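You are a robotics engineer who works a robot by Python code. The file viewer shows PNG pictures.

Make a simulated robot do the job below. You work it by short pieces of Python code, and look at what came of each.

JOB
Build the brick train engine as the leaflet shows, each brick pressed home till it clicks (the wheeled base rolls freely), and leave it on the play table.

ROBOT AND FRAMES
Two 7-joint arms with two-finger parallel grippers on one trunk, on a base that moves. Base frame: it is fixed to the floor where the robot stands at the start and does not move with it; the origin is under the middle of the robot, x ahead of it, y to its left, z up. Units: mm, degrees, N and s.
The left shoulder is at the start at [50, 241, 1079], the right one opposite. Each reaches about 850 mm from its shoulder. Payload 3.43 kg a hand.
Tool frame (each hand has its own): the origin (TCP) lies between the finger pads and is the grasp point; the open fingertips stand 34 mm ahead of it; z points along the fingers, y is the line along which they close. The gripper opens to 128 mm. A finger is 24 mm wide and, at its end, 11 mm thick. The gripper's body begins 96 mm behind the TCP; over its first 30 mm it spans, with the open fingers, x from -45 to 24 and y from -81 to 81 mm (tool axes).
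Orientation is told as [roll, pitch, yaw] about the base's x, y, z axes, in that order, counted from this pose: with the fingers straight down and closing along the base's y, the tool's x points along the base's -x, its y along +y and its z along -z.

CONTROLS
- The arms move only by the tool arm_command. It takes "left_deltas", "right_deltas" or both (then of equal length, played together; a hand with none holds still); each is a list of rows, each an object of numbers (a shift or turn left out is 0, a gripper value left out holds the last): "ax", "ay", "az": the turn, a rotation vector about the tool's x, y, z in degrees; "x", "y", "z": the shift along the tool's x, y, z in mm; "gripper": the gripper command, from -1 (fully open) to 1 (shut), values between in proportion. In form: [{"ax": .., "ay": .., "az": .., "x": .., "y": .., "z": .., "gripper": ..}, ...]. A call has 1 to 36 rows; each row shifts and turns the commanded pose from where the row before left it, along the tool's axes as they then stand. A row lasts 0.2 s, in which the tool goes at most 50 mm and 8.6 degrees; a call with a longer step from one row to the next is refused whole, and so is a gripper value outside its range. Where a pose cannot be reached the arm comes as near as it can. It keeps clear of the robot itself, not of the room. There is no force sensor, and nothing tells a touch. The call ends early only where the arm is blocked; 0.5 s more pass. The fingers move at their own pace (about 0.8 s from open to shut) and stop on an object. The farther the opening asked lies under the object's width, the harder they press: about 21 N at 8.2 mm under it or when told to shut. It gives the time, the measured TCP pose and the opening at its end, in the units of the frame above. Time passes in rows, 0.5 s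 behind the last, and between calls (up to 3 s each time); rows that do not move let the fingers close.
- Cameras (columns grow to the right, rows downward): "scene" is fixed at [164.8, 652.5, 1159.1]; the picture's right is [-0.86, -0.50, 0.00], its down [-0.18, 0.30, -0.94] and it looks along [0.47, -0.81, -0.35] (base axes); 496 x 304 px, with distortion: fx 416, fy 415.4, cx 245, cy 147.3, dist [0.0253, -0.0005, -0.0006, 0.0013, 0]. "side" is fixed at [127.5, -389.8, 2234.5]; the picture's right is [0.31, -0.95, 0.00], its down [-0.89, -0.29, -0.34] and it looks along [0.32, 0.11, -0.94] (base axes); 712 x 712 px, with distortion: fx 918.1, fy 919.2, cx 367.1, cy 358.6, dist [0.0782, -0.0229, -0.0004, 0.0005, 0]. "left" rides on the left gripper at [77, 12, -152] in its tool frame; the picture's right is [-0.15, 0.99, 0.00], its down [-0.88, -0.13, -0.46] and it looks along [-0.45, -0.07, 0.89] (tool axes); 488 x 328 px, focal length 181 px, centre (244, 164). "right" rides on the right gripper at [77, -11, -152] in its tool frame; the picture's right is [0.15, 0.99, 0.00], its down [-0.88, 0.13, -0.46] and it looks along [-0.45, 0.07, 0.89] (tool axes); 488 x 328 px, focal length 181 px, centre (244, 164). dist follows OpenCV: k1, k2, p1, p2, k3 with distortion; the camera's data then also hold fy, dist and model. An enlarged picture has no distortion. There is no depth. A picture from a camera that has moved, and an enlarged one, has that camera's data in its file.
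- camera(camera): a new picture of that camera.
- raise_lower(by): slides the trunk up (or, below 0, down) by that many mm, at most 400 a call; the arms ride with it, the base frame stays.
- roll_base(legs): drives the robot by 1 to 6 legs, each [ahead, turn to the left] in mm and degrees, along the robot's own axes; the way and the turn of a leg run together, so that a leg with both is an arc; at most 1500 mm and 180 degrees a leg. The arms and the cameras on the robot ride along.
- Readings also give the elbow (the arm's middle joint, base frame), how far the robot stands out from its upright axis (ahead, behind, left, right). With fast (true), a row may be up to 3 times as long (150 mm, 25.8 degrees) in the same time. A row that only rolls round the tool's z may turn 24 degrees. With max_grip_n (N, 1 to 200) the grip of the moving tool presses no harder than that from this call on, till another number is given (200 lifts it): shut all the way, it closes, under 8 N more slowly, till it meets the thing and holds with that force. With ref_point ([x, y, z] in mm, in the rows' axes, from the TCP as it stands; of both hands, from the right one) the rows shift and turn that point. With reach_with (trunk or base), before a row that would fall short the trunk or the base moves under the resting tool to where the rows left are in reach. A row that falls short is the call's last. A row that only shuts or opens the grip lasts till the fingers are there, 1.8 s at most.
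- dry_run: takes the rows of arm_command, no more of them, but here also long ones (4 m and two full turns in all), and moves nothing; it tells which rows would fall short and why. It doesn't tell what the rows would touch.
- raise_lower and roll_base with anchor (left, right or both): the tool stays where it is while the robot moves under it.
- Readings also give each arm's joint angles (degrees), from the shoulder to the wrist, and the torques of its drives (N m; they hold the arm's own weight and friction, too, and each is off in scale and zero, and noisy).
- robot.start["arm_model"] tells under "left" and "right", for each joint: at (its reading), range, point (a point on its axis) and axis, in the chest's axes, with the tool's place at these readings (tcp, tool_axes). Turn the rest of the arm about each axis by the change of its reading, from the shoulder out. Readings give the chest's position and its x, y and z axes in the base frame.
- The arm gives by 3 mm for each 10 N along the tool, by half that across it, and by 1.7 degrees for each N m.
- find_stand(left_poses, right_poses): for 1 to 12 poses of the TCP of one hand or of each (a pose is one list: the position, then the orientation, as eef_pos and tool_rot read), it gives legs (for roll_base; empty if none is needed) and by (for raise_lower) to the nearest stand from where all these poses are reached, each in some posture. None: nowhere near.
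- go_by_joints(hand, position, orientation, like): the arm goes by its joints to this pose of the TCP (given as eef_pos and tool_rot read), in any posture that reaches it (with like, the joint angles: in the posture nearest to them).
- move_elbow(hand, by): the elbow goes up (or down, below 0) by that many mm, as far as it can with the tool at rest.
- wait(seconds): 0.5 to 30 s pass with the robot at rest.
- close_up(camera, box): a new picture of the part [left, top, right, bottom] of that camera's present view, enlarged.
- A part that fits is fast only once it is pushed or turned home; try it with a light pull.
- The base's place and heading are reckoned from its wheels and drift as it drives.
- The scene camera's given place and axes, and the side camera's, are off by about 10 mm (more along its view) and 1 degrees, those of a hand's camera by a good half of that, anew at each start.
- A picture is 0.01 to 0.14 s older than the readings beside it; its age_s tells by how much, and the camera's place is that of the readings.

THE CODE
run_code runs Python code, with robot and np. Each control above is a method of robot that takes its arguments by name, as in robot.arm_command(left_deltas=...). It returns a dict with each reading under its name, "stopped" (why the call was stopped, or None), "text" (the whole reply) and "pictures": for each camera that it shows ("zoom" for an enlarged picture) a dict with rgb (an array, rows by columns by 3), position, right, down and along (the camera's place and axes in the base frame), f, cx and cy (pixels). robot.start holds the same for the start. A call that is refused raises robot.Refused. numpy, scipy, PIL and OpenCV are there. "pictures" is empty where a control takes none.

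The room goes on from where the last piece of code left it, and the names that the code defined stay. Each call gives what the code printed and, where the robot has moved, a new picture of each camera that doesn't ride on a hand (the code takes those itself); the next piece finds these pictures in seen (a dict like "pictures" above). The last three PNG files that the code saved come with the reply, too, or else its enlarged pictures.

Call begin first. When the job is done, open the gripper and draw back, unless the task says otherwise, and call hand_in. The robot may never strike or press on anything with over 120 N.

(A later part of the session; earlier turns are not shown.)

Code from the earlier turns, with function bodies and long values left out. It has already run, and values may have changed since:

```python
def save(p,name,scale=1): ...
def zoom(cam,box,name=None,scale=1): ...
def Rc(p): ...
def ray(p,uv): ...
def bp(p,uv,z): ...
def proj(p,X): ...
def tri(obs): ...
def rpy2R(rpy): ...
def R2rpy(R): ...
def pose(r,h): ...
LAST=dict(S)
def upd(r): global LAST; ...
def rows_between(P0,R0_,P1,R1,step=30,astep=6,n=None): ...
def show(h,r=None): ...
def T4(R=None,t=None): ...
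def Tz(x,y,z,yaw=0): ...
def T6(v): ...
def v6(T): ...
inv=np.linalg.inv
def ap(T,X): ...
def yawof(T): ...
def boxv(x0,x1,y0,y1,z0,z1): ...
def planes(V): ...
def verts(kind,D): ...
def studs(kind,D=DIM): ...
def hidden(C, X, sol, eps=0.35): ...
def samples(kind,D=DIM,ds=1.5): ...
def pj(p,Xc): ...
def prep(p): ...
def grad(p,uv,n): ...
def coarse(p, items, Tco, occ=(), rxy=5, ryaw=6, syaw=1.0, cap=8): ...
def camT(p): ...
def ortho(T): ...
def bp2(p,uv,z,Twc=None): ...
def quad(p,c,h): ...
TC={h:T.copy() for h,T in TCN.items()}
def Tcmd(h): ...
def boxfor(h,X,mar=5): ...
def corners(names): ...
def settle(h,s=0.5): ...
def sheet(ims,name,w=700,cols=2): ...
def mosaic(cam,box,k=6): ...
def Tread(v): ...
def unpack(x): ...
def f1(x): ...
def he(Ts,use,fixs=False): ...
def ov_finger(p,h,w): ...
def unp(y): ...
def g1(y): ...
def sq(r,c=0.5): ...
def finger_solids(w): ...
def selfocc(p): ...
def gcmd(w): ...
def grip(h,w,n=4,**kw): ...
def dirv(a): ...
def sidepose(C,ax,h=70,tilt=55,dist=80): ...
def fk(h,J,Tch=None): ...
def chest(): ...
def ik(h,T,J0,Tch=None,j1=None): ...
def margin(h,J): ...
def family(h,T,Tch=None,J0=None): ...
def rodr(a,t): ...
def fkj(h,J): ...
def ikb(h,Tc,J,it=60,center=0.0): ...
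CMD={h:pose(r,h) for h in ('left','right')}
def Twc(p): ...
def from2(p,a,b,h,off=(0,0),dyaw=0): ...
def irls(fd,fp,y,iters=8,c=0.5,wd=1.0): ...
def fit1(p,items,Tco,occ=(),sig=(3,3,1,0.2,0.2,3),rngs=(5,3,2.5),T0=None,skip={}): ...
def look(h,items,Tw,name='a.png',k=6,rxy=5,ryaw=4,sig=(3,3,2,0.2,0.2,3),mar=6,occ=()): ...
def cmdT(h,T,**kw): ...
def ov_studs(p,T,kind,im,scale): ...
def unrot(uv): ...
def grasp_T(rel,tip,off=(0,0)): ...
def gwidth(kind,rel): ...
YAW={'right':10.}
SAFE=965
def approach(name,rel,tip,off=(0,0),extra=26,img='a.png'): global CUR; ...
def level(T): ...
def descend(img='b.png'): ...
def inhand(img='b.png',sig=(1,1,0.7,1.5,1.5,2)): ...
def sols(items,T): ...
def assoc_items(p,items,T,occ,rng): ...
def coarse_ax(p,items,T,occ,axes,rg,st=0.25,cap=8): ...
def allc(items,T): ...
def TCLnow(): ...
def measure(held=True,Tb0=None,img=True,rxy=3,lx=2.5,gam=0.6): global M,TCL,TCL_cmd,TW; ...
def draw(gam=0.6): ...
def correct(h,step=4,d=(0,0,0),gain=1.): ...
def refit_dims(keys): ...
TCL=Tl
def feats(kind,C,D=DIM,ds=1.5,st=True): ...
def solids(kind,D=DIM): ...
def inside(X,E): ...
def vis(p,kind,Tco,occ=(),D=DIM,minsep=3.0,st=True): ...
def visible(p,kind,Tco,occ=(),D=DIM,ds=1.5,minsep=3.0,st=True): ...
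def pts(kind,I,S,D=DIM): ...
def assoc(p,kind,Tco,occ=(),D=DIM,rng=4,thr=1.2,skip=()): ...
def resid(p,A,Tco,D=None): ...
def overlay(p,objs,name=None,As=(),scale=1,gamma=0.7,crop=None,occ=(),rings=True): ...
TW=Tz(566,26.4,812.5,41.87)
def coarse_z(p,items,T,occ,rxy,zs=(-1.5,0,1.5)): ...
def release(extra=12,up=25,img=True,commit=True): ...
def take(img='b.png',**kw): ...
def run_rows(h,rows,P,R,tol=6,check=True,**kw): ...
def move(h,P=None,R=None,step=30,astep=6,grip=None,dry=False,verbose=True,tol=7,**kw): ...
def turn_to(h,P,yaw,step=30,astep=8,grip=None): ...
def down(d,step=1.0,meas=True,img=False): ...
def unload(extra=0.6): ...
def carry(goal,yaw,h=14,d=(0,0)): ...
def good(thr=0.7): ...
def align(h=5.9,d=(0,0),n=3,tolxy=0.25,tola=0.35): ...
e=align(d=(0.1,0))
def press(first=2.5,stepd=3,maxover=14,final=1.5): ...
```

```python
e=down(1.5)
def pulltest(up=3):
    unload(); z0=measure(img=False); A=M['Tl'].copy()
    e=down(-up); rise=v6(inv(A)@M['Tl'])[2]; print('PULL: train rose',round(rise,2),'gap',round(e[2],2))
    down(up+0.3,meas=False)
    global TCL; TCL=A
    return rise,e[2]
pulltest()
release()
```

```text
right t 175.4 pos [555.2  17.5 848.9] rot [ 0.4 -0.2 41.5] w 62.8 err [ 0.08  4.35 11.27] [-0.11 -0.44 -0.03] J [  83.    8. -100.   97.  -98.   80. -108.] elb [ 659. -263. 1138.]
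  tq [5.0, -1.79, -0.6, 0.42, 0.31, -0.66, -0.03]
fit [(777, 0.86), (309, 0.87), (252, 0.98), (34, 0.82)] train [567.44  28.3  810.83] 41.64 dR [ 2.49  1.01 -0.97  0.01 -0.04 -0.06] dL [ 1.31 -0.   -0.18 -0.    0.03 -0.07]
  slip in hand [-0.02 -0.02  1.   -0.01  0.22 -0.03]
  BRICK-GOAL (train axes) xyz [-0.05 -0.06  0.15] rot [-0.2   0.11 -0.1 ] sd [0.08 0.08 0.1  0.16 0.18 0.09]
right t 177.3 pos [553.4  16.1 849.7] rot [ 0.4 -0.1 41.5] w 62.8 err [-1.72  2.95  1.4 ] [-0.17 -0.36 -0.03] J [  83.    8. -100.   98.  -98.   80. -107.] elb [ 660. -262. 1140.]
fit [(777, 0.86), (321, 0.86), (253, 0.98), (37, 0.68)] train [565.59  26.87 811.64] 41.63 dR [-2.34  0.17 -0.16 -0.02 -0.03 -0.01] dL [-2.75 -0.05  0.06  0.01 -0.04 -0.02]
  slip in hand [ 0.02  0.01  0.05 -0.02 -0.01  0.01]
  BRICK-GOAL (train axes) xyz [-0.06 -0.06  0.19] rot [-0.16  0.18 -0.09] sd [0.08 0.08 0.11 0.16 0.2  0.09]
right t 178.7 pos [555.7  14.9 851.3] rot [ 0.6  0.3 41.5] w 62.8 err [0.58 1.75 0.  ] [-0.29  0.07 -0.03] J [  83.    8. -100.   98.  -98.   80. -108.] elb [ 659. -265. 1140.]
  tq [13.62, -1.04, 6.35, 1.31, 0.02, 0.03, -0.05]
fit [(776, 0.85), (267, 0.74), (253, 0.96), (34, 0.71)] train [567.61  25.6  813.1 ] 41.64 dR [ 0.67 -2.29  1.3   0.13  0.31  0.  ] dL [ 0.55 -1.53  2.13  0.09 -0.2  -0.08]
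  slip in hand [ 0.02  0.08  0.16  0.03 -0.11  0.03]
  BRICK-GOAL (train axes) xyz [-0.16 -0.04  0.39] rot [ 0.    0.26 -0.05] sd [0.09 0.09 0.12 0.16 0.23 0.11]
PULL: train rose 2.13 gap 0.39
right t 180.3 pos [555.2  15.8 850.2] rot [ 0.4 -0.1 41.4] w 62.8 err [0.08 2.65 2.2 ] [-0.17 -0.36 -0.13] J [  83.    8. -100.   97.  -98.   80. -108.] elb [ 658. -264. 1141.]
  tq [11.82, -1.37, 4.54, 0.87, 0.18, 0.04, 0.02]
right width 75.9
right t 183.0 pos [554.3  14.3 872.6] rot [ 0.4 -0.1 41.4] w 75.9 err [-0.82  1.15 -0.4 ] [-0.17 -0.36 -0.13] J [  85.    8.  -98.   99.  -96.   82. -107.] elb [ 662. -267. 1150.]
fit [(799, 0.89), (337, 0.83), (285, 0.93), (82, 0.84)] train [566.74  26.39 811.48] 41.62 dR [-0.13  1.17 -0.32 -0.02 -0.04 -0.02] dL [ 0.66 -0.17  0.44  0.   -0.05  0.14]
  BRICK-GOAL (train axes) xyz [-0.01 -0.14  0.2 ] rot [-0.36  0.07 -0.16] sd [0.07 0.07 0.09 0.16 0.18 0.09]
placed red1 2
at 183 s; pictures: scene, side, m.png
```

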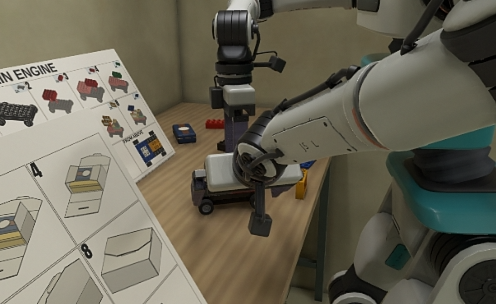

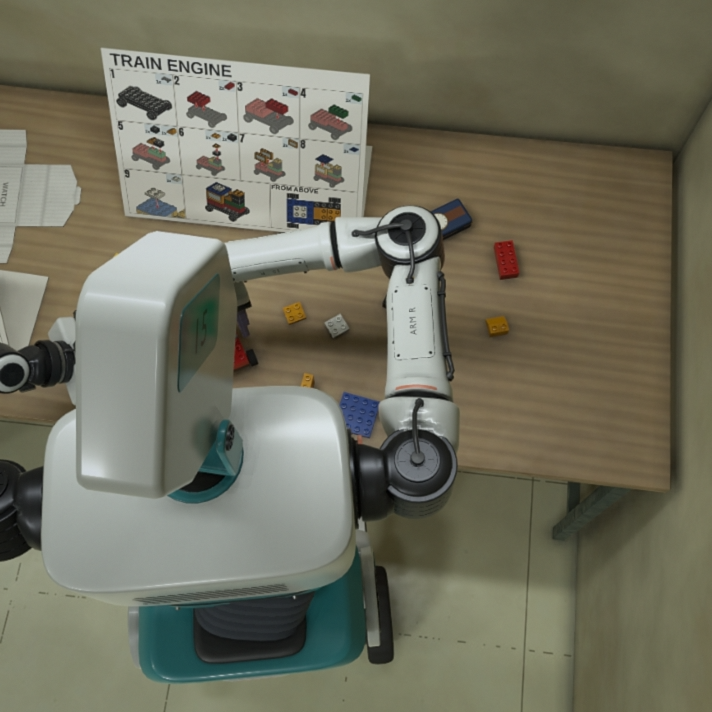

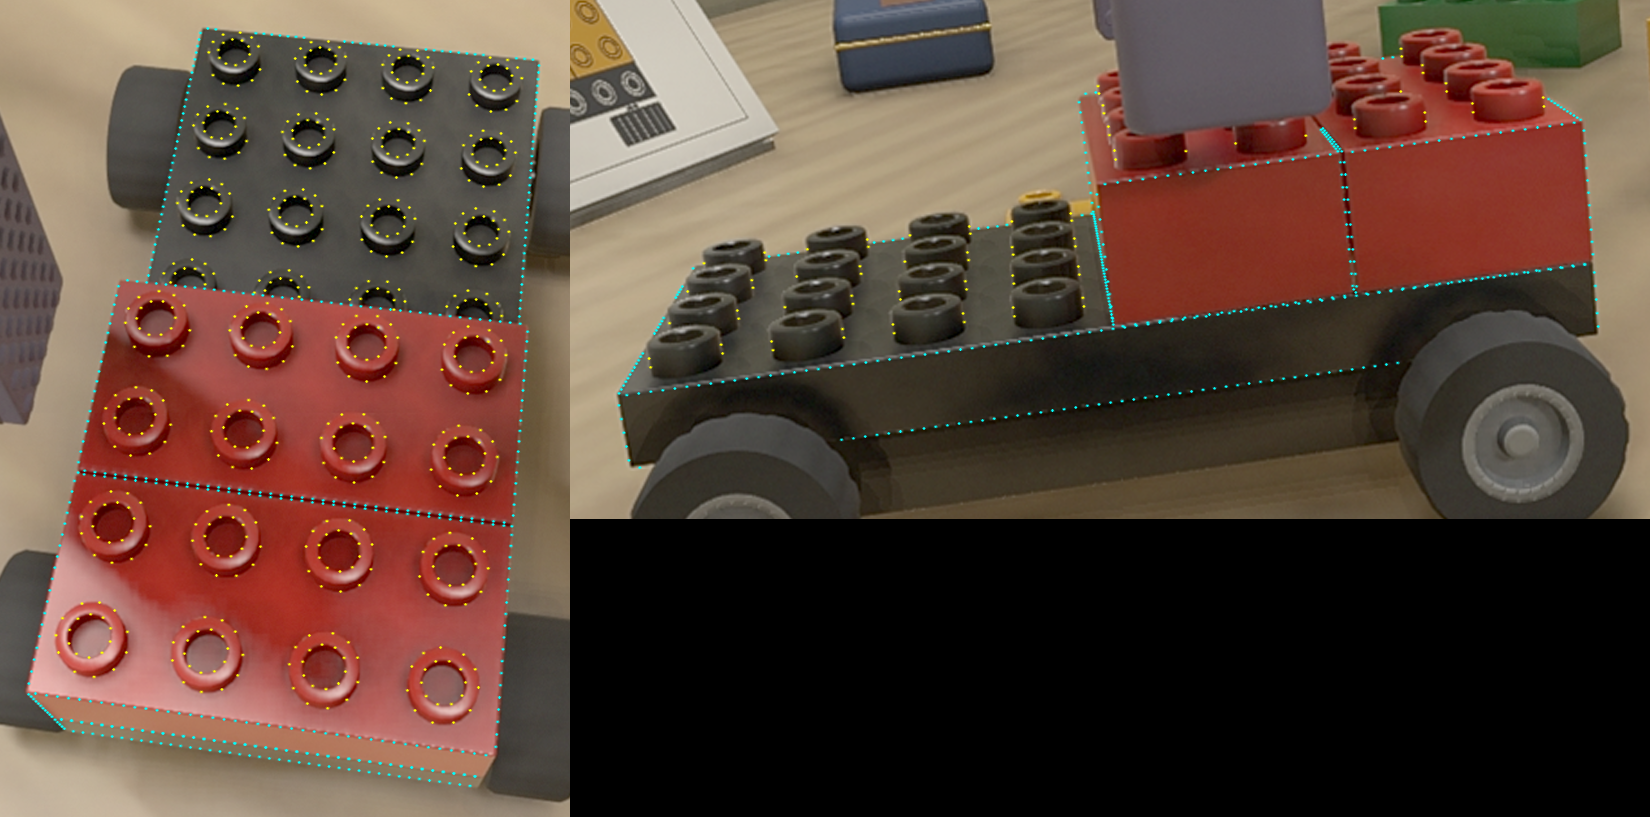

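```python
YAW['right']=41.5
approach('red3',-180,8,img=None); descend('a.png'); take();
```

```text
right t 189.7 pos [ 863.8 -390.3  966.3] rot [   0.     0.  -154.6] w 57.8 err [0.6 1.8 1.3] [ 0.    0.   -0.08] J [ 95.  65. -93.  78. -88.  92.  11.] elb [ 610. -555. 1192.]
right t 192.0 pos [ 864.4 -389.4  853.9] rot [   0.1   -0.1 -154.4] w 57.8 err [1.2 2.7 2.5] [-0.13  0.05  0.12] J [ 82.  63. -97.  76. -90.  76.  11.] elb [ 616. -544. 1160.]
look [ 866.44 -391.87  780.25] 25.79 score 7.5 {'n': 275, 'inl': 0.89, 'med': 0.28, 'd': [-0.03, -0.03, 0.05, -0.01, -0.04, 0.31], 'sd': [0.08, 0.06, 0.18, 0.14, 0.11, 0.08]}
look [ 865.8  -390.93  778.72] 25.9 score 7.4 {'n': 319, 'inl': 0.88, 'med': 0.4, 'd': [-0.47, -0.23, -1.48, -0.03, -0.03, 0.11], 'sd': [0.07, 0.05, 0.14, 0.13, 0.1, 0.06]}
tool in obj [ 0.06 -1.56 46.28] want [ 0.  0. 42.]
right t 194.7 pos [ 865.3 -392.1  821.5] rot [   0.1    0.  -153.8] w 57.8 err [0.79 1.02 2.03] [-0.09 -0.04  0.33] J [ 79.  61. -97.  73. -90.  72.   9.] elb [ 619. -540. 1150.]
look [ 865.76 -392.45  779.93] 25.87 score 7.5 {'n': 265, 'inl': 0.86, 'med': 0.38, 'd': [-0.11, -0.18, -0.27, 0.0, -0.08, 0.08], 'sd': [0.07, 0.06, 0.16, 0.13, 0.1, 0.07]}
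tool in obj [-0.2   0.52 41.57] want [ 0.  0. 42.]
right width 30.5
right t 197.2 pos [ 864.4 -391.   850.9] rot [   0.1    0.  -153.9] w 30.5 err [-0.11  2.12  1.43] [-0.09 -0.04  0.23] J [ 82.  63. -96.  75. -90.  76.  10.] elb [ 616. -543. 1157.]
in hand {'n': 256, 'inl': 0.84, 'med': 0.3, 'd': [-0.16, 0.74, -0.22, -0.01, 0.07, 0.04], 'sd': [0.08, 0.08, 0.16, 0.23, 0.12, 0.07]}
 tool vs wanted grasp [-0.09  0.23  0.2  -0.09 -0.01 -0.3 ]
at 197 s; pictures: scene, side, a.png, b.png
```

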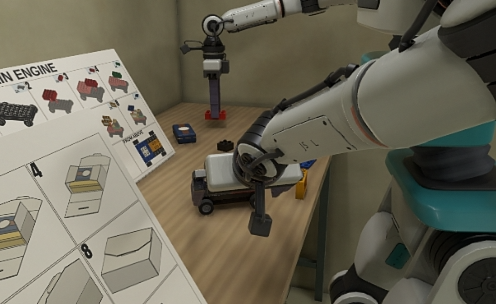

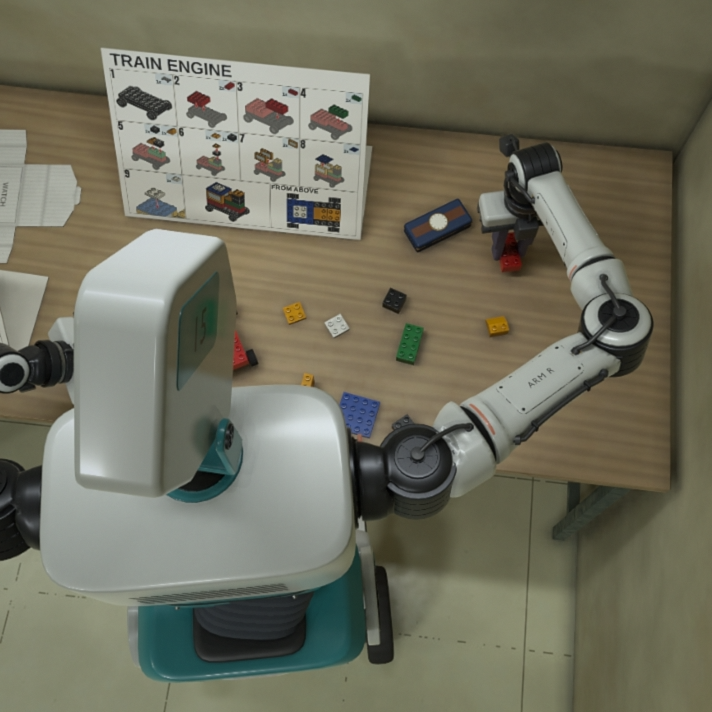

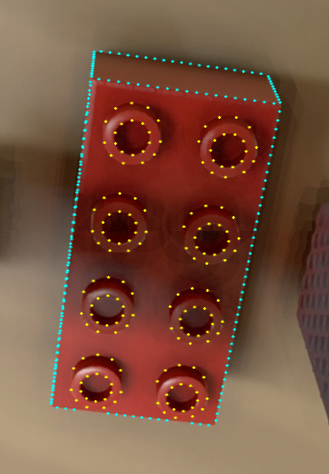

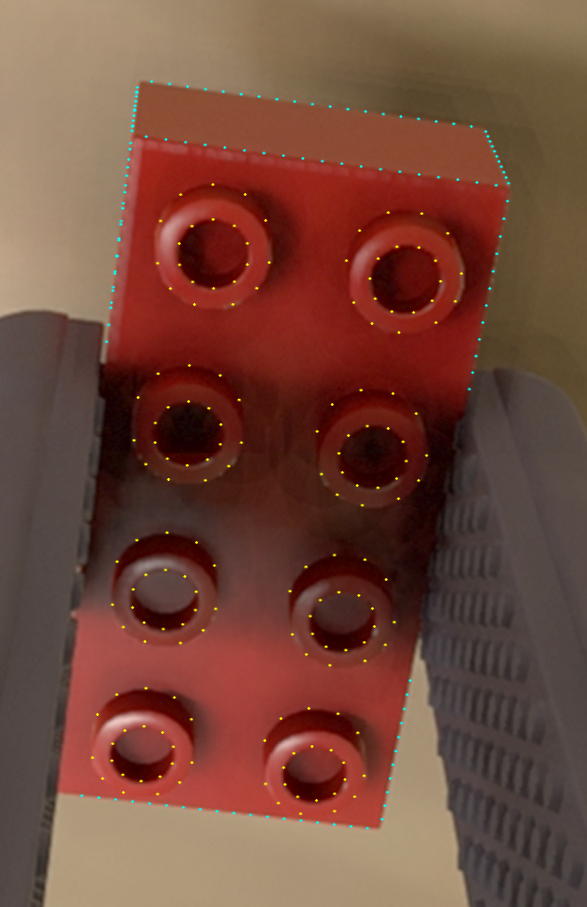

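```python
YAW['right']=-154
carry(Tz(32,0,0.15,180),42,h=27,d=(2,0)); e=measure()
```

```text
right t 203.9 pos [590.6  51.5 966. ] rot [-0.2 -0.1 42. ] w 30.5 err [-1.48  2.29  1.  ] [-0.08 -0.21 -0.  ] J [  92.    4.  -90.   87.  -88.   91. -116.] elb [ 653. -240. 1199.]
right t 206.4 pos [590.5  53.  881.5] rot [ 0.  -0.1 42.1] w 30.5 err [-1.58  3.79  0.75] [ 0.07 -0.07  0.19] J [  85.    4.  -95.   86.  -94.   84. -116.] elb [ 654. -238. 1150.]
fit [(702, 0.7), (459, 0.89), (257, 0.92), (104, 0.82)] train [567.37  26.95 811.34] 41.89 dR [ 0.85 -0.   -0.46 -0.08  0.21  0.28] dL [-0.02 -0.06  0.02 -0.06  0.01 -0.16]
  slip in hand [ 0.21  0.01  0.4  -0.13 -0.27  0.02]
  BRICK-GOAL (train axes) xyz [ 2.26  3.6  28.75] rot [ 0.12 -0.03 -0.07] sd [0.04 0.1  0.06 0.19 0.09 0.07]
at 206 s; pictures: scene, side, m.png
```

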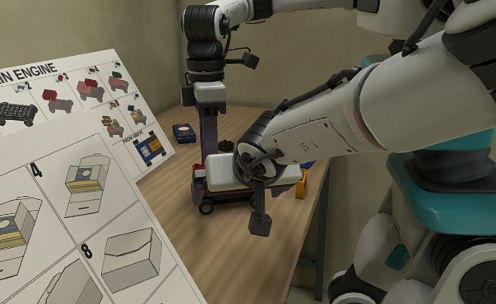

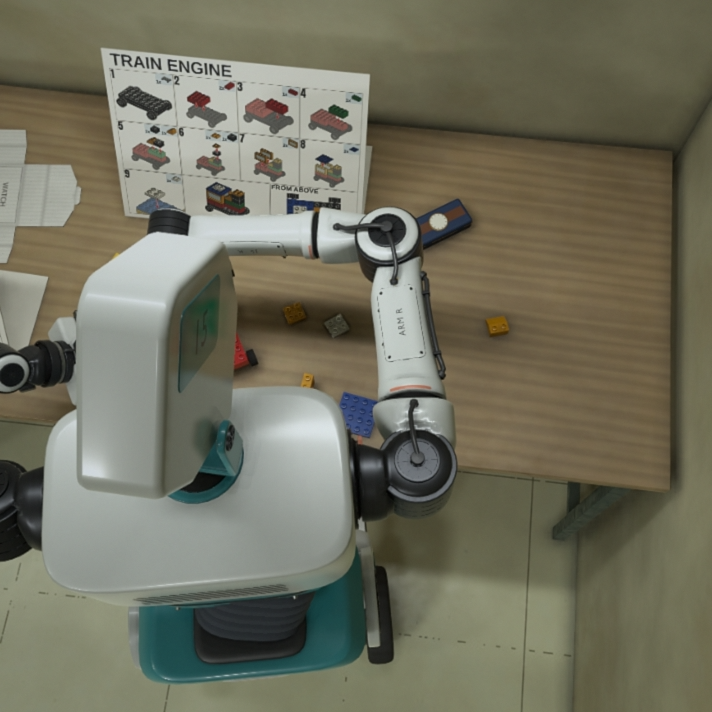

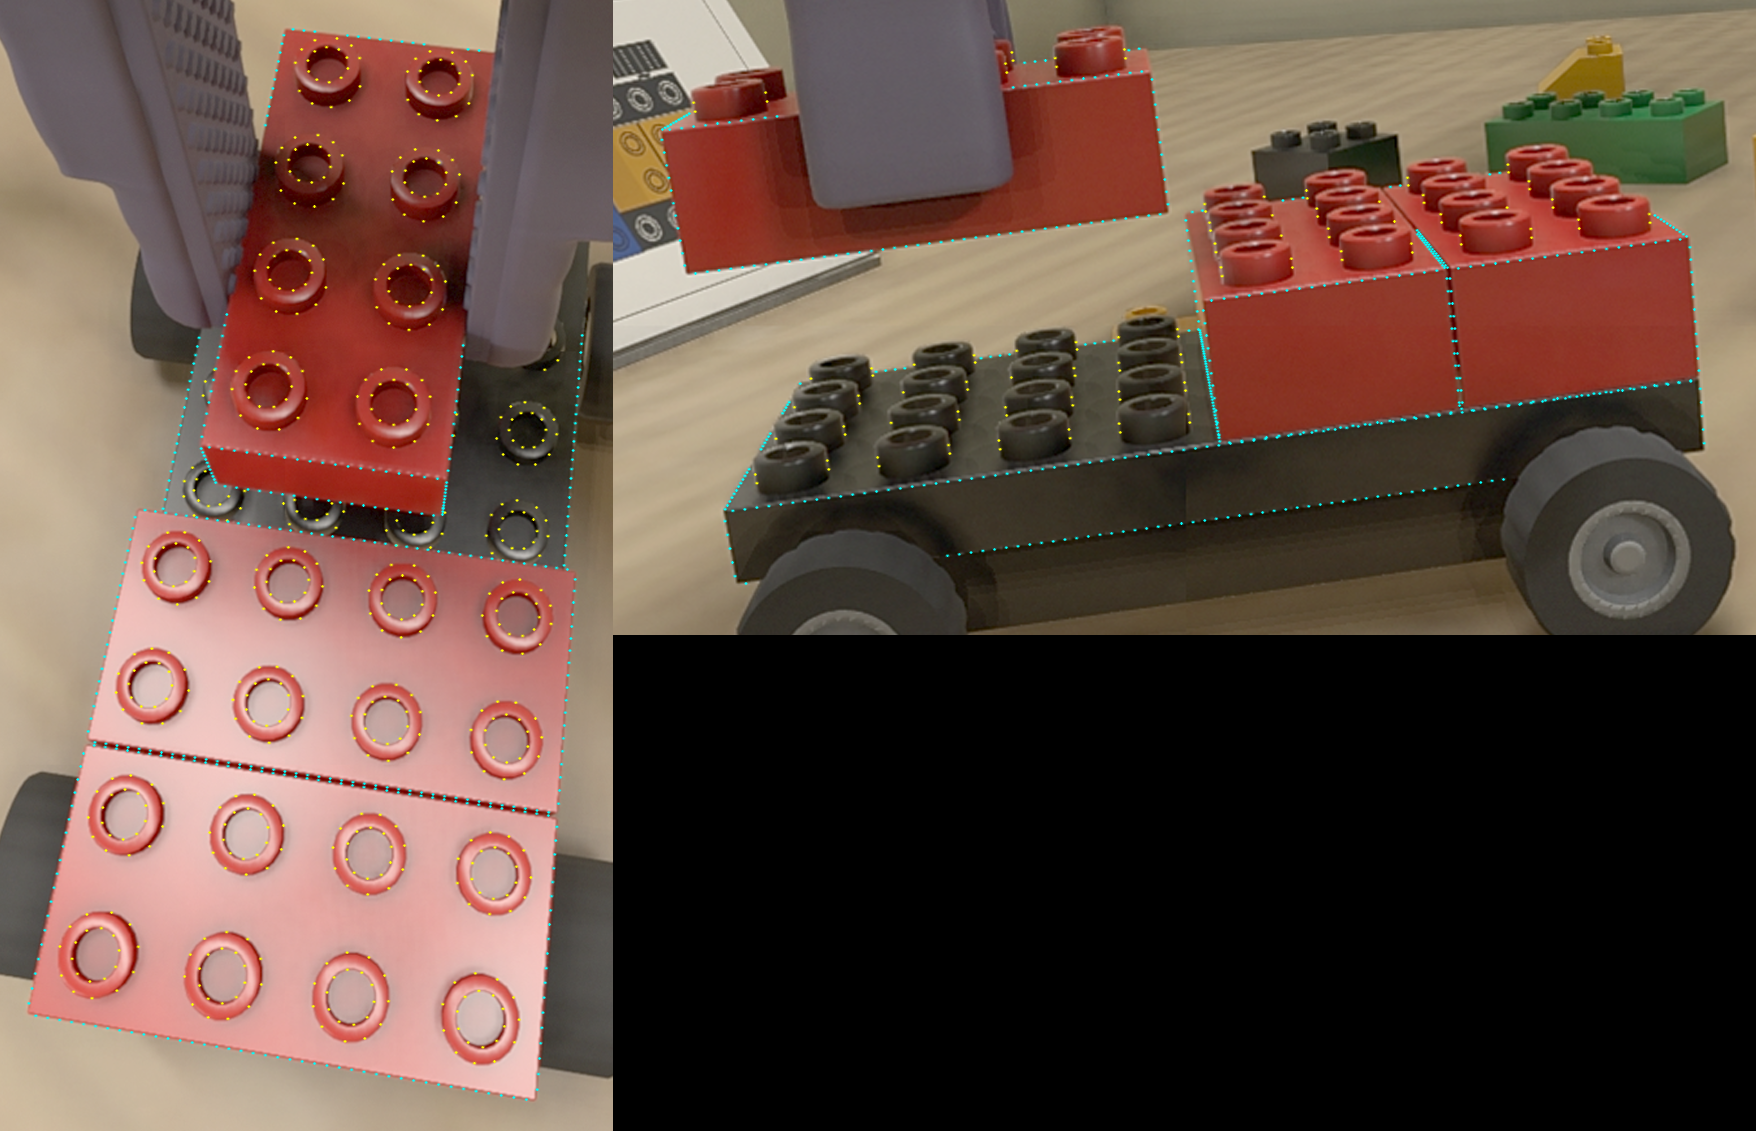

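```python
correct(22,d=(1.3,0,0)); e=measure(img=False)
assert e[0]>0.4
correct(7.5,d=(0.9,0,0)); e=measure(img=False)
e=align(d=(0.1,0),tolxy=0.3)
```

```text
right t 207.9 pos [594.3  48.7 876.4] rot [ 0.  -0.1 42.1] w 30.5 err [0.61 2.78 2.4 ] [ 0.18 -0.01  0.12] J [  85.    4.  -96.   86.  -95.   84. -117.] elb [ 653. -243. 1147.]
fit [(701, 0.69), (461, 0.89), (247, 0.92), (114, 0.77)] train [567.91  26.51 812.19] 41.88 dR [ 0.1  -0.69  0.39 -0.02  0.19 -0.01] dL [-0.01 -0.05  0.01 -0.04 -0.01  0.03]
  slip in hand [-0.04  0.03 -0.09  0.22  0.01 -0.08]
  BRICK-GOAL (train axes) xyz [ 2.19 -1.44 22.69] rot [-0.15 -0.01 -0.14] sd [0.04 0.09 0.06 0.23 0.09 0.07]
right t 209.6 pos [590.3  48.2 860.8] rot [ 0.  -0.1 42.1] w 30.5 err [-1.51  2.22  1.98] [ 0.07 -0.12 -0.02] J [  83.    4.  -97.   86.  -96.   82. -116.] elb [ 651. -243. 1141.]
fit [(661, 0.68), (434, 0.85), (224, 0.94), (114, 0.73)] train [565.97  26.21 811.55] 41.85 dR [-1.65  1.08 -0.25  0.08  0.15 -0.04] dL [ 0.05 -0.14 -0.06  0.   -0.03  0.23]
  slip in hand [0.03 0.09 0.04 0.3  0.02 0.02]
  BRICK-GOAL (train axes) xyz [ 0.55 -0.27  7.75] rot [-0.55  0.   -0.08] sd [0.05 0.09 0.06 0.22 0.09 0.08]
right t 210.8 pos [590.7  47.7 858.7] rot [ 0.5 -0.2 42.5] w 30.5 err [-0.85  2.13  1.73] [ 0.09 -0.23  0.3 ] J [  83.    4.  -97.   86.  -96.   82. -117.] elb [ 652. -242. 1139.]
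fit [(654, 0.7), (407, 0.88), (221, 0.94), (119, 0.81)] train [566.77  26.31 811.44] 41.74 dR [ 0.67 -0.46 -0.36  0.05  0.1  -0.11] dL [-0.42  0.02  0.01 -0.01  0.03 -0.15]
  slip in hand [-0.02 -0.01 -0.03 -0.    0.07  0.02]
  BRICK-GOAL (train axes) xyz [-0.05 -0.03  5.7 ] rot [-0.03 -0.11  0.45] sd [0.05 0.09 0.06 0.22 0.09 0.08]
right t 211.9 pos [590.8  47.8 858.6] rot [ 0.6  0.3 42. ] w 30.5 err [-0.92  2.07  1.42] [-0.11  0.11  0.25] J [  83.    4.  -97.   85.  -96.   82. -117.] elb [ 652. -242. 1139.]
fit [(656, 0.7), (408, 0.88), (222, 0.95), (114, 0.78)] train [566.74  26.23 811.4 ] 41.72 dR [-0.08 -0.04 -0.4   0.05  0.1  -0.02] dL [-0.    0.01  0.01 -0.01  0.01 -0.06]
  slip in hand [-0.    0.01  0.02  0.02  0.03  0.01]
  BRICK-GOAL (train axes) xyz [-0.19  0.09  5.66] rot [ 0.06  0.36 -0.02] sd [0.05 0.09 0.06 0.23 0.09 0.08]
at 212 s; pictures: scene, side, m.png
```

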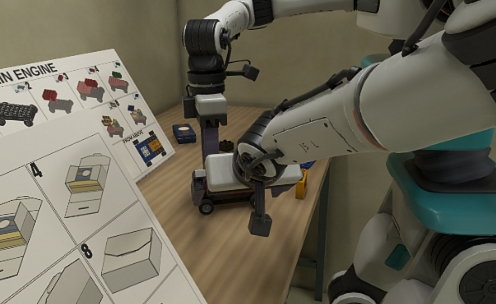

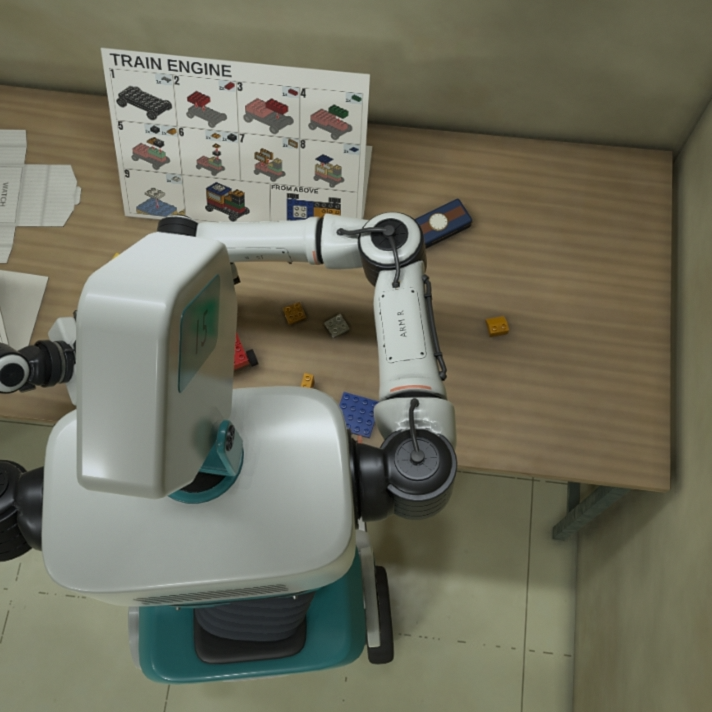

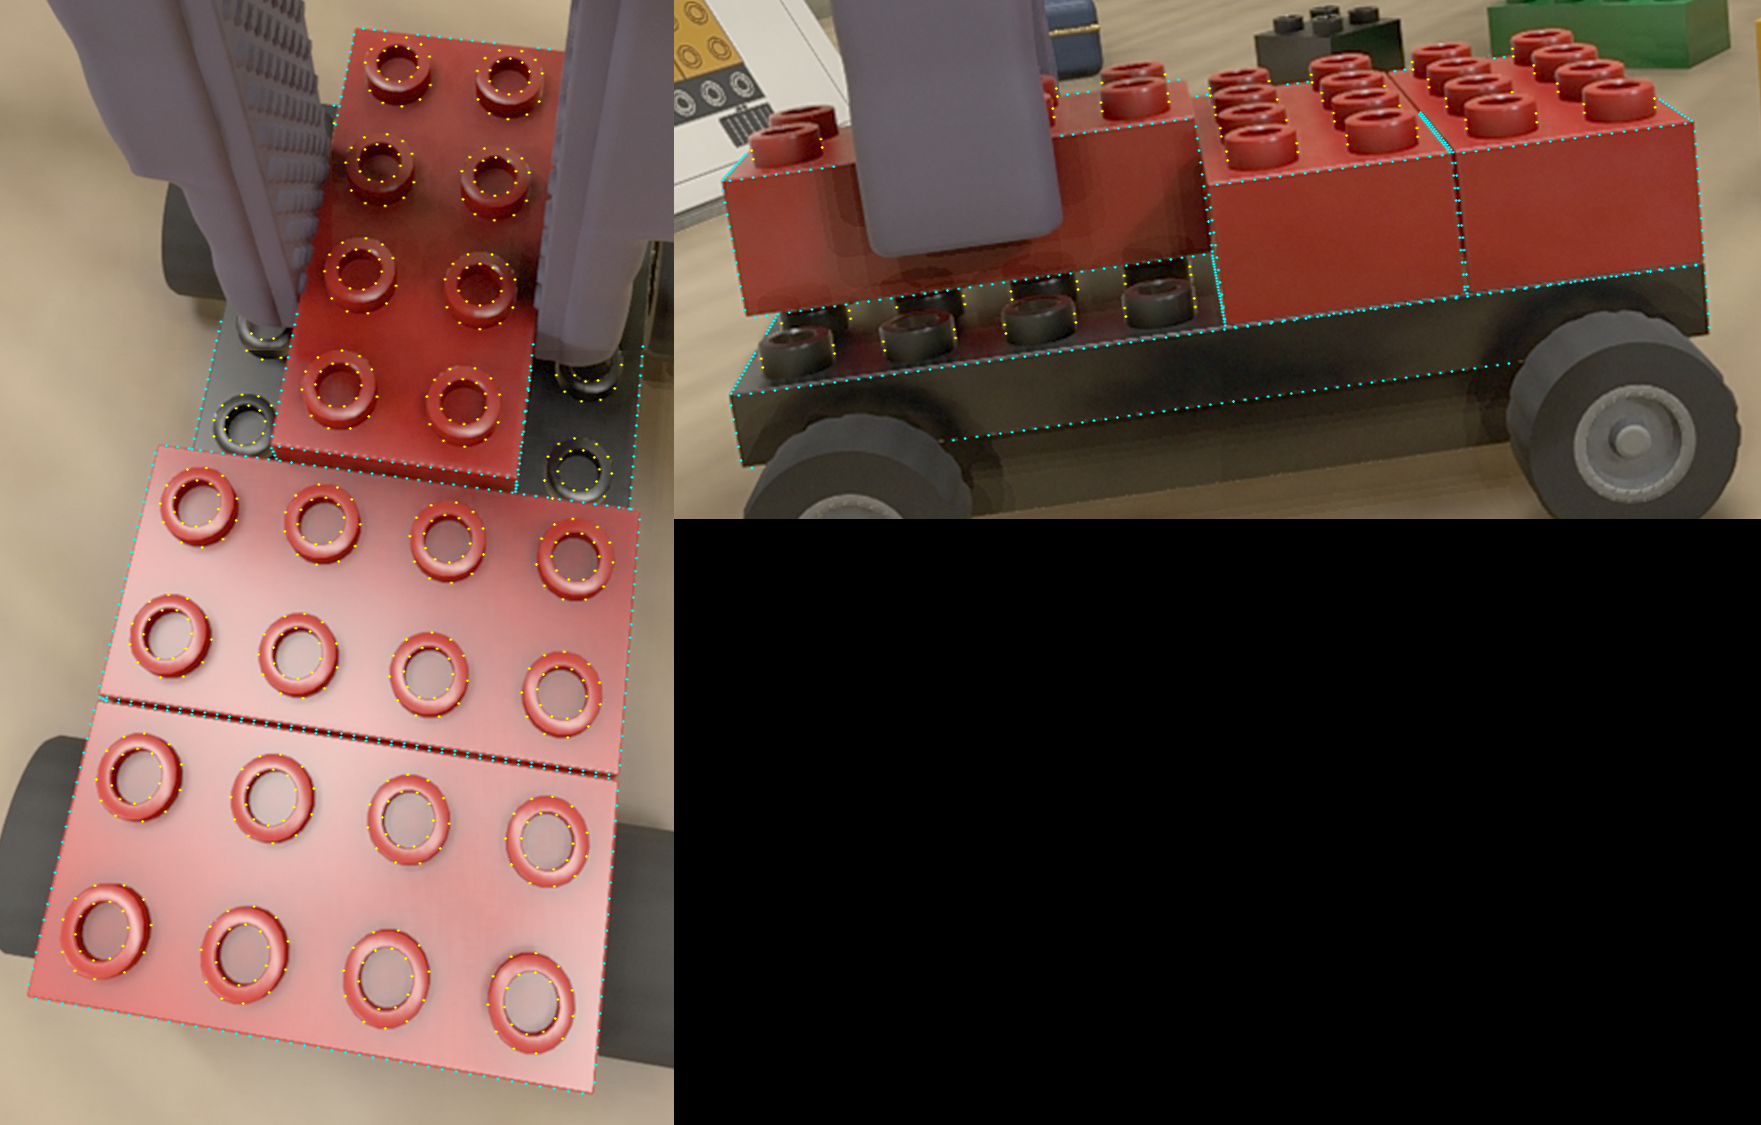

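```python
CMD['right']=(CMD['right'][0]+[-1,2.1,1.7],CMD['right'][1])
ok=press(first=3,stepd=3,final=1.0)
if ok: pulltest(); release()
```

```text
right t 213.5 pos [590.9  48.4 857.3] rot [ 0.5  0.4 41.9] w 30.5 err [0.18 0.57 1.42] [-0.25  0.12  0.15] J [  83.    4.  -97.   85.  -96.   82. -117.] elb [ 653. -244. 1137.]
  tq [13.5, -0.82, 5.49, 1.09, 0.07, -0.04, -0.12]
fit [(646, 0.71), (398, 0.88), (219, 0.9), (113, 0.84)] train [566.53  27.03 811.75] 41.71 dR [ 0.38  0.73 -0.05  0.12  0.13 -0.01] dL [ 0.86  0.   -0.01  0.01  0.03 -0.03]
  slip in hand [-0.19 -0.08 -0.35 -0.08  0.11 -0.01]
  BRICK-GOAL (train axes) xyz [ 0.02 -0.25  3.68] rot [-0.03  0.33 -0.13] sd [0.05 0.1  0.07 0.24 0.09 0.08]
right t 214.8 pos [591.5  48.8 857. ] rot [ 0.6  0.1 41.9] w 30.5 err [0.78 0.97 4.12] [ 0.02 -0.04  0.15] J [  83.    4.  -97.   85.  -96.   82. -117.] elb [ 649. -244. 1137.]
  tq [11.71, -0.67, 3.93, 0.59, -0.04, 0.16, -0.12]
fit [(648, 0.67), (388, 0.88), (220, 0.94), (101, 0.81)] train [567.16  27.52 811.94] 41.73 dR [ 0.79 -0.05  0.14  0.02  0.1   0.02] dL [ 1.01 -0.08 -0.06 -0.    0.01 -0.  ]
  slip in hand [ 0.11  0.01  0.16 -0.02 -0.12  0.02]
  BRICK-GOAL (train axes) xyz [ 0.05 -0.26  3.34] rot [ 0.19  0.18 -0.13] sd [0.05 0.09 0.07 0.22 0.09 0.08]
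right t 216.3 pos [592.7  49.2 856.4] rot [ 0.4  0.  41.9] w 30.5 err [1.98 1.37 6.52] [-0.06 -0.25  0.15] J [  83.    4.  -97.   85.  -96.   82. -117.] elb [ 651. -243. 1135.]
  tq [7.31, -1.32, 1.04, 0.59, 0.31, -0.47, -0.09]
fit [(650, 0.7), (382, 0.88), (219, 0.95), (91, 0.8)] train [568.52  27.75 812.  ] 41.74 dR [ 1.17 -0.74  0.2  -0.01  0.2   0.01] dL [ 0.85  0.16 -0.13 -0.02  0.03  0.02]
  slip in hand [ 0.06  0.02  0.13 -0.05 -0.04 -0.01]
  BRICK-GOAL (train axes) xyz [ 0.05 -0.19  2.86] rot [ 0.07  0.02 -0.16] sd [0.05 0.09 0.07 0.22 0.1  0.08]
right t 217.9 pos [592.4  48.6 854.4] rot [ 0.6  0.  41.9] w 30.5 err [1.68 0.77 7.52] [ 0.09 -0.11  0.15] J [  82.    4.  -97.   85.  -97.   81. -117.] elb [ 647. -245. 1132.]
  tq [7.87, -1.14, 1.22, 0.45, 0.07, -0.13, -0.09]
fit [(646, 0.68), (381, 0.89), (219, 0.94), (79, 0.72)] train [568.15  27.33 812.6 ] 41.74 dR [-0.56 -0.06  0.8   0.05  0.19 -0.  ] dL [ 0.48 -0.14 -0.22  0.    0.02 -0.04]
  slip in hand [-0.1   0.02 -0.08  0.18  0.08  0.06]
  BRICK-GOAL (train axes) xyz [ 0.09 -0.25  0.17] rot [ 0.03 -0.05 -0.09] sd [0.06 0.09 0.07 0.23 0.11 0.08]
right t 219.0 pos [590.8  48.4 853.6] rot [ 0.4  0.  41.9] w 30.5 err [0.08 0.57 7.72] [-0.06 -0.25  0.15] J [  82.    4.  -97.   85.  -97.   81. -117.] elb [ 650. -245. 1134.]
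  tq [7.36, -1.98, 1.32, 0.89, 0.31, -0.55, -0.11]
HOME
right t 220.8 pos [591.5  47.  853.6] rot [ 0.4  0.2 41.9] w 30.5 err [ 0.78 -0.83  0.6 ] [-0.19 -0.1   0.15] J [  82.    4.  -97.   85.  -96.   81. -117.] elb [ 650. -245. 1134.]
fit [(645, 0.7), (389, 0.88), (224, 0.93), (85, 0.76)] train [567.36  25.65 811.64] 41.73 dR [-1.7  -0.73 -0.16  0.1   0.2  -0.01] dL [-2.61 -0.07  0.41  0.03  0.15  0.15]
  slip in hand [-0.13 -0.08 -0.24 -0.15  0.13 -0.01]
  BRICK-GOAL (train axes) xyz [ 0.04 -0.18  0.1 ] rot [-0.07  0.01 -0.09] sd [0.05 0.09 0.07 0.23 0.1  0.08]
right t 222.2 pos [589.7  49.6 855.8] rot [ 0.5  0.2 41.9] w 30.5 err [-1.02  1.77 -0.2 ] [-0.12 -0.03  0.15] J [  83.    4.  -97.   85.  -96.   82. -117.] elb [ 650. -240. 1136.]
  tq [14.54, -0.92, 6.42, 0.94, 0.11, 0.03, -0.08]
fit [(643, 0.7), (376, 0.88), (220, 0.93), (85, 0.78)] train [565.53  28.29 813.78] 41.74 dR [0.4  3.19 1.98 0.17 0.19 0.01] dL [0.29 0.87 2.13 0.06 0.04 0.  ]
  slip in hand [-0.03  0.01 -0.02  0.04  0.02  0.  ]
  BRICK-GOAL (train axes) xyz [ 0.06 -0.17  0.13] rot [-0.09 -0.   -0.1 ] sd [0.05 0.09 0.07 0.22 0.1  0.08]
PULL: train rose 2.13 gap 0.13
right t 223.6 pos [589.5  49.1 853.6] rot [ 0.4  0.1 41.9] w 30.5 err [-1.22  1.27  0.9 ] [-0.13 -0.17  0.15] J [  82.    4.  -97.   85.  -97.   81. -117.] elb [ 651. -241. 1141.]
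  tq [13.46, -0.64, 5.28, 0.76, 0.13, 0.06, -0.05]
right width 43.7
right t 226.4 pos [590.9  47.4 876.9] rot [ 0.4  0.1 41.9] w 43.7 err [ 0.18 -0.43 -0.8 ] [-0.13 -0.17  0.15] J [  85.    5.  -96.   86.  -95.   84. -117.] elb [ 652. -244. 1147.]
fit [(745, 0.72), (391, 0.87), (244, 0.93), (121, 0.79)] train [565.88  26.59 811.14] 41.76 dR [-0.88 -1.5  -0.66  0.01  0.08  0.02] dL [ 0.15  1.19 -0.02 -0.03 -0.2  -0.03]
  BRICK-GOAL (train axes) xyz [ 0.05 -0.14  0.06] rot [-0.    0.02 -0.07] sd [0.05 0.08 0.06 0.18 0.1  0.09]
placed red3 3
at 226 s; pictures: scene, side, m.png
```

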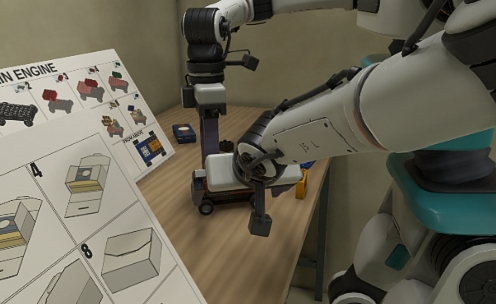

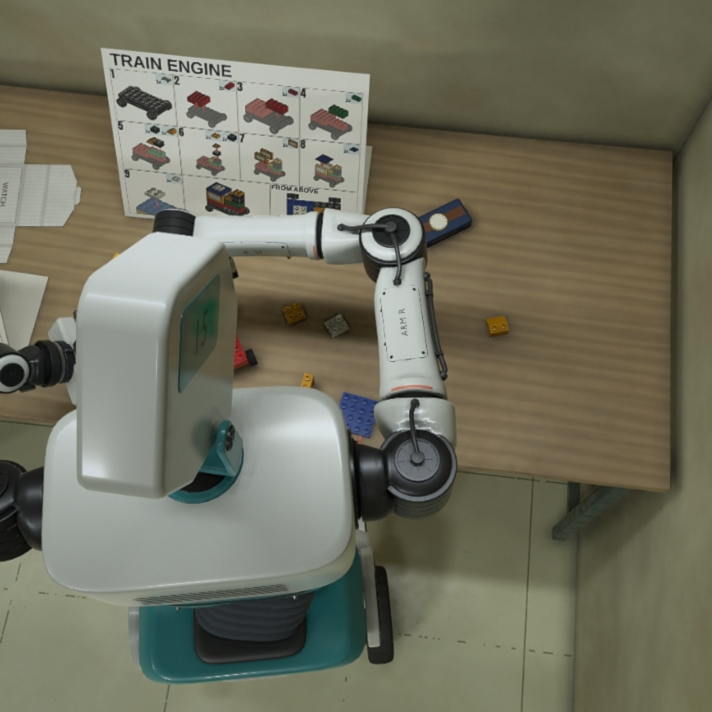

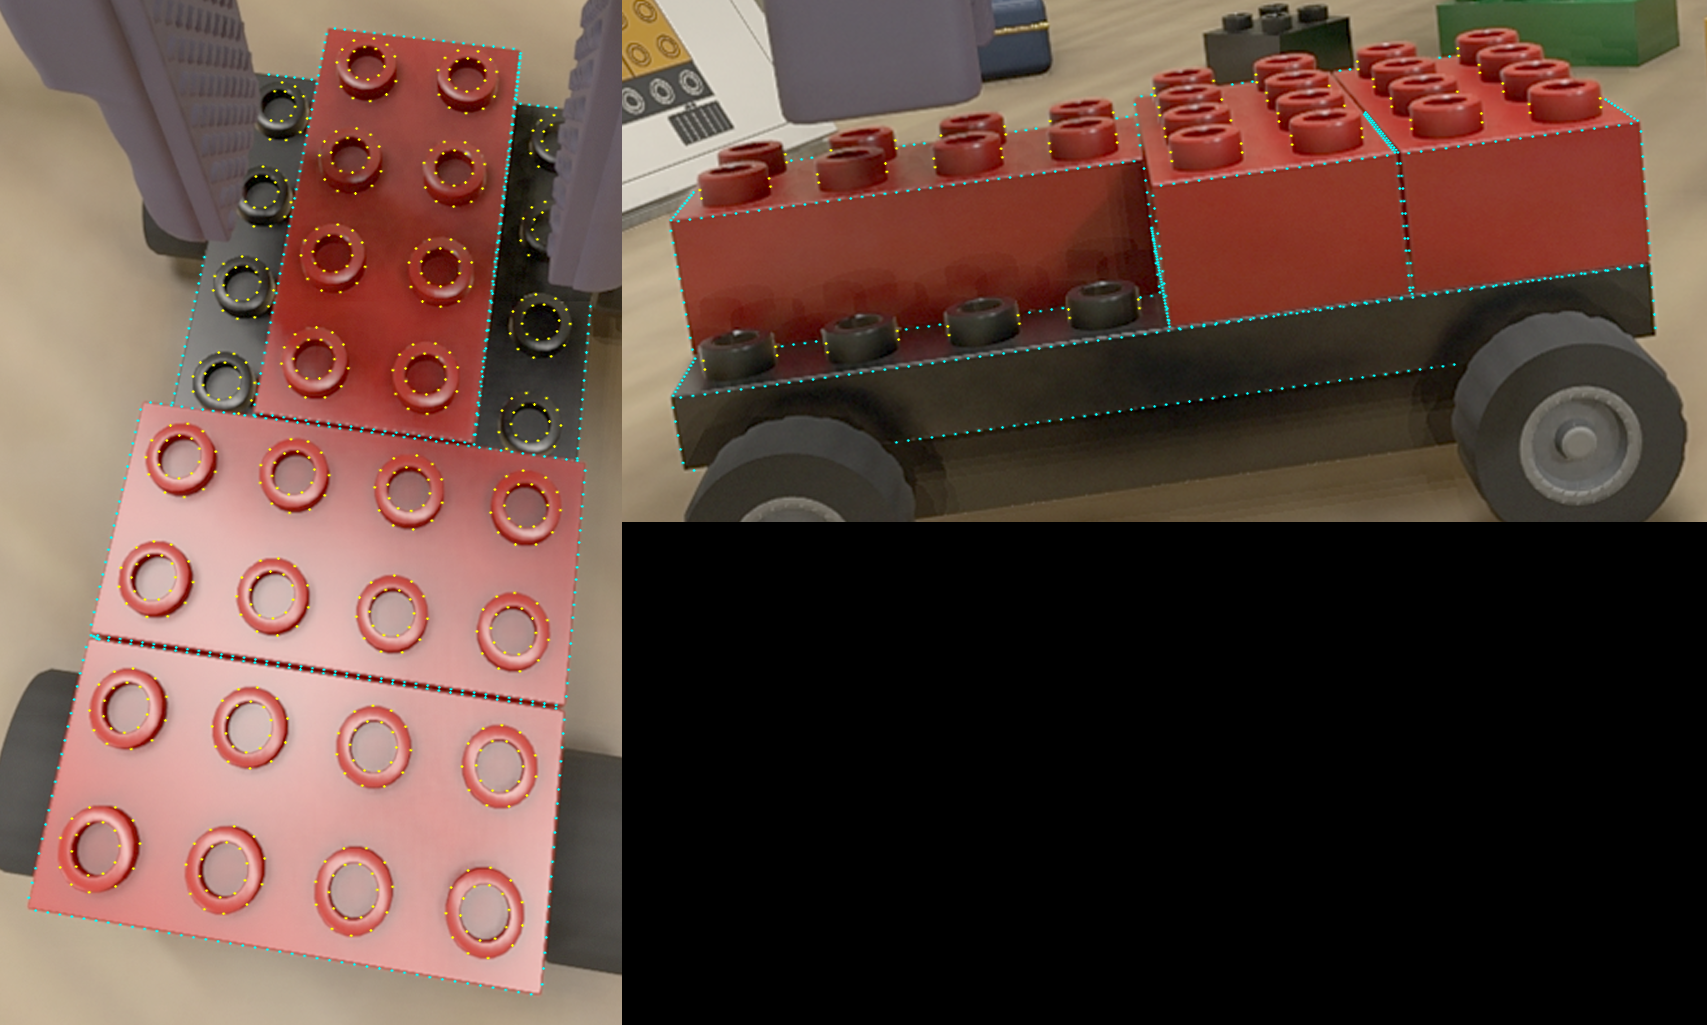

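```python
YAW['right']=42
approach('green',0,5,img=None); descend(None); take('a.png')
carry(Tz(32,0,19.35,0),42,h=13); e=measure()
```

```text
right t 230.4 pos [ 664.9 -278.5  966.3] rot [ 0.2 -0.1  2.9] w 57.6 err [2.78 1.7  1.3 ] [ 0.2  -0.09  0.25] J [  93.   69.  -88.  126.  -86.   93. -102.] elb [ 595. -573. 1183.]
right t 232.6 pos [ 663.6 -278.1  853.6] rot [0.  0.  2.9] w 57.6 err [1.48 2.1  2.2 ] [0.   0.   0.25] J [  77.   67.  -96.  124. -104.   79. -102.] elb [ 596. -566. 1153.]
look [ 663.55 -278.27  780.26] 2.44 score 7.3 {'n': 279, 'inl': 0.81, 'med': 0.29, 'd': [-0.14, -0.14, 0.06, -0.1, 0.0, -0.2], 'sd': [0.07, 0.06, 0.18, 0.13, 0.1, 0.08]}
look [ 664.4 -279.8  778.9] 2.32 score 7.0 {'n': 309, 'inl': 0.79, 'med': 0.43, 'd': [0.48, -0.11, -1.3, -0.1, -0.06, -0.13], 'sd': [0.07, 0.05, 0.15, 0.13, 0.1, 0.06]}
tool in obj [-1.43  0.49 41.8 ] want [ 0.  0. 39.]
right t 235.8 pos [ 665.2 -280.1  819.4] rot [ 0.1 -0.1  2.3] w 57.6 err [1.69 0.65 1.14] [ 0.1  -0.1   0.09] J [  73.   66.  -97.  121. -108.   75. -101.] elb [ 602. -560. 1141.]
look [ 664.18 -279.68  779.87] 2.35 score 7.3 {'n': 269, 'inl': 0.76, 'med': 0.38, 'd': [0.27, 0.02, -0.33, -0.07, -0.06, -0.09], 'sd': [0.07, 0.06, 0.15, 0.13, 0.09, 0.07]}
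tool in obj [ 1.04 -0.51 39.53] want [ 0.  0. 39.]
right width 30.7
right t 238.3 pos [ 665.2 -281.2  848.5] rot [0.1 0.  2.4] w 30.7 err [ 1.69 -0.45  0.24] [0.1  0.   0.19] J [  76.   67.  -95.  123. -104.   78. -102.] elb [ 597. -563. 1152.]
in hand {'n': 251, 'inl': 0.78, 'med': 0.35, 'd': [-0.03, -0.77, 0.03, -0.23, 0.04, -0.04], 'sd': [0.08, 0.09, 0.16, 0.23, 0.12, 0.07]}
 tool vs wanted grasp [-1.05  0.11 -0.49 -0.39 -0.08  0.02]
right t 242.8 pos [592.   50.7 965.6] rot [ 0.  -0.2 42.1] w 30.7 err [1.54 2.02 0.6 ] [ 0.13 -0.15  0.1 ] J [  90.    4.  -86.   87.  -91.   94. -116.] elb [ 653. -242. 1184.]
right t 245.2 pos [591.5  50.6 884. ] rot [-0.1 -0.2 42.1] w 30.7 err [1.04 1.92 0.36] [ 0.06 -0.22  0.35] J [  83.    4.  -92.   86.  -97.   87. -117.] elb [ 653. -247. 1140.]
fit [(709, 0.69), (512, 0.84), (248, 0.97), (100, 0.8)] train [566.85  28.44 811.33] 41.9 dR [ 1.96  0.73 -0.47 -0.02  0.27  0.14] dL [ 0.05  0.11  0.09 -0.03 -0.05  0.  ]
  slip in hand [-0.11  0.01  0.28  0.1  -0.12 -0.05]
  BRICK-GOAL (train axes) xyz [-0.08 -0.42 14.25] rot [-0.38 -0.51  0.16] sd [0.04 0.1  0.07 0.23 0.1  0.08]
at 245 s; pictures: scene, side, a.png, m.png
```

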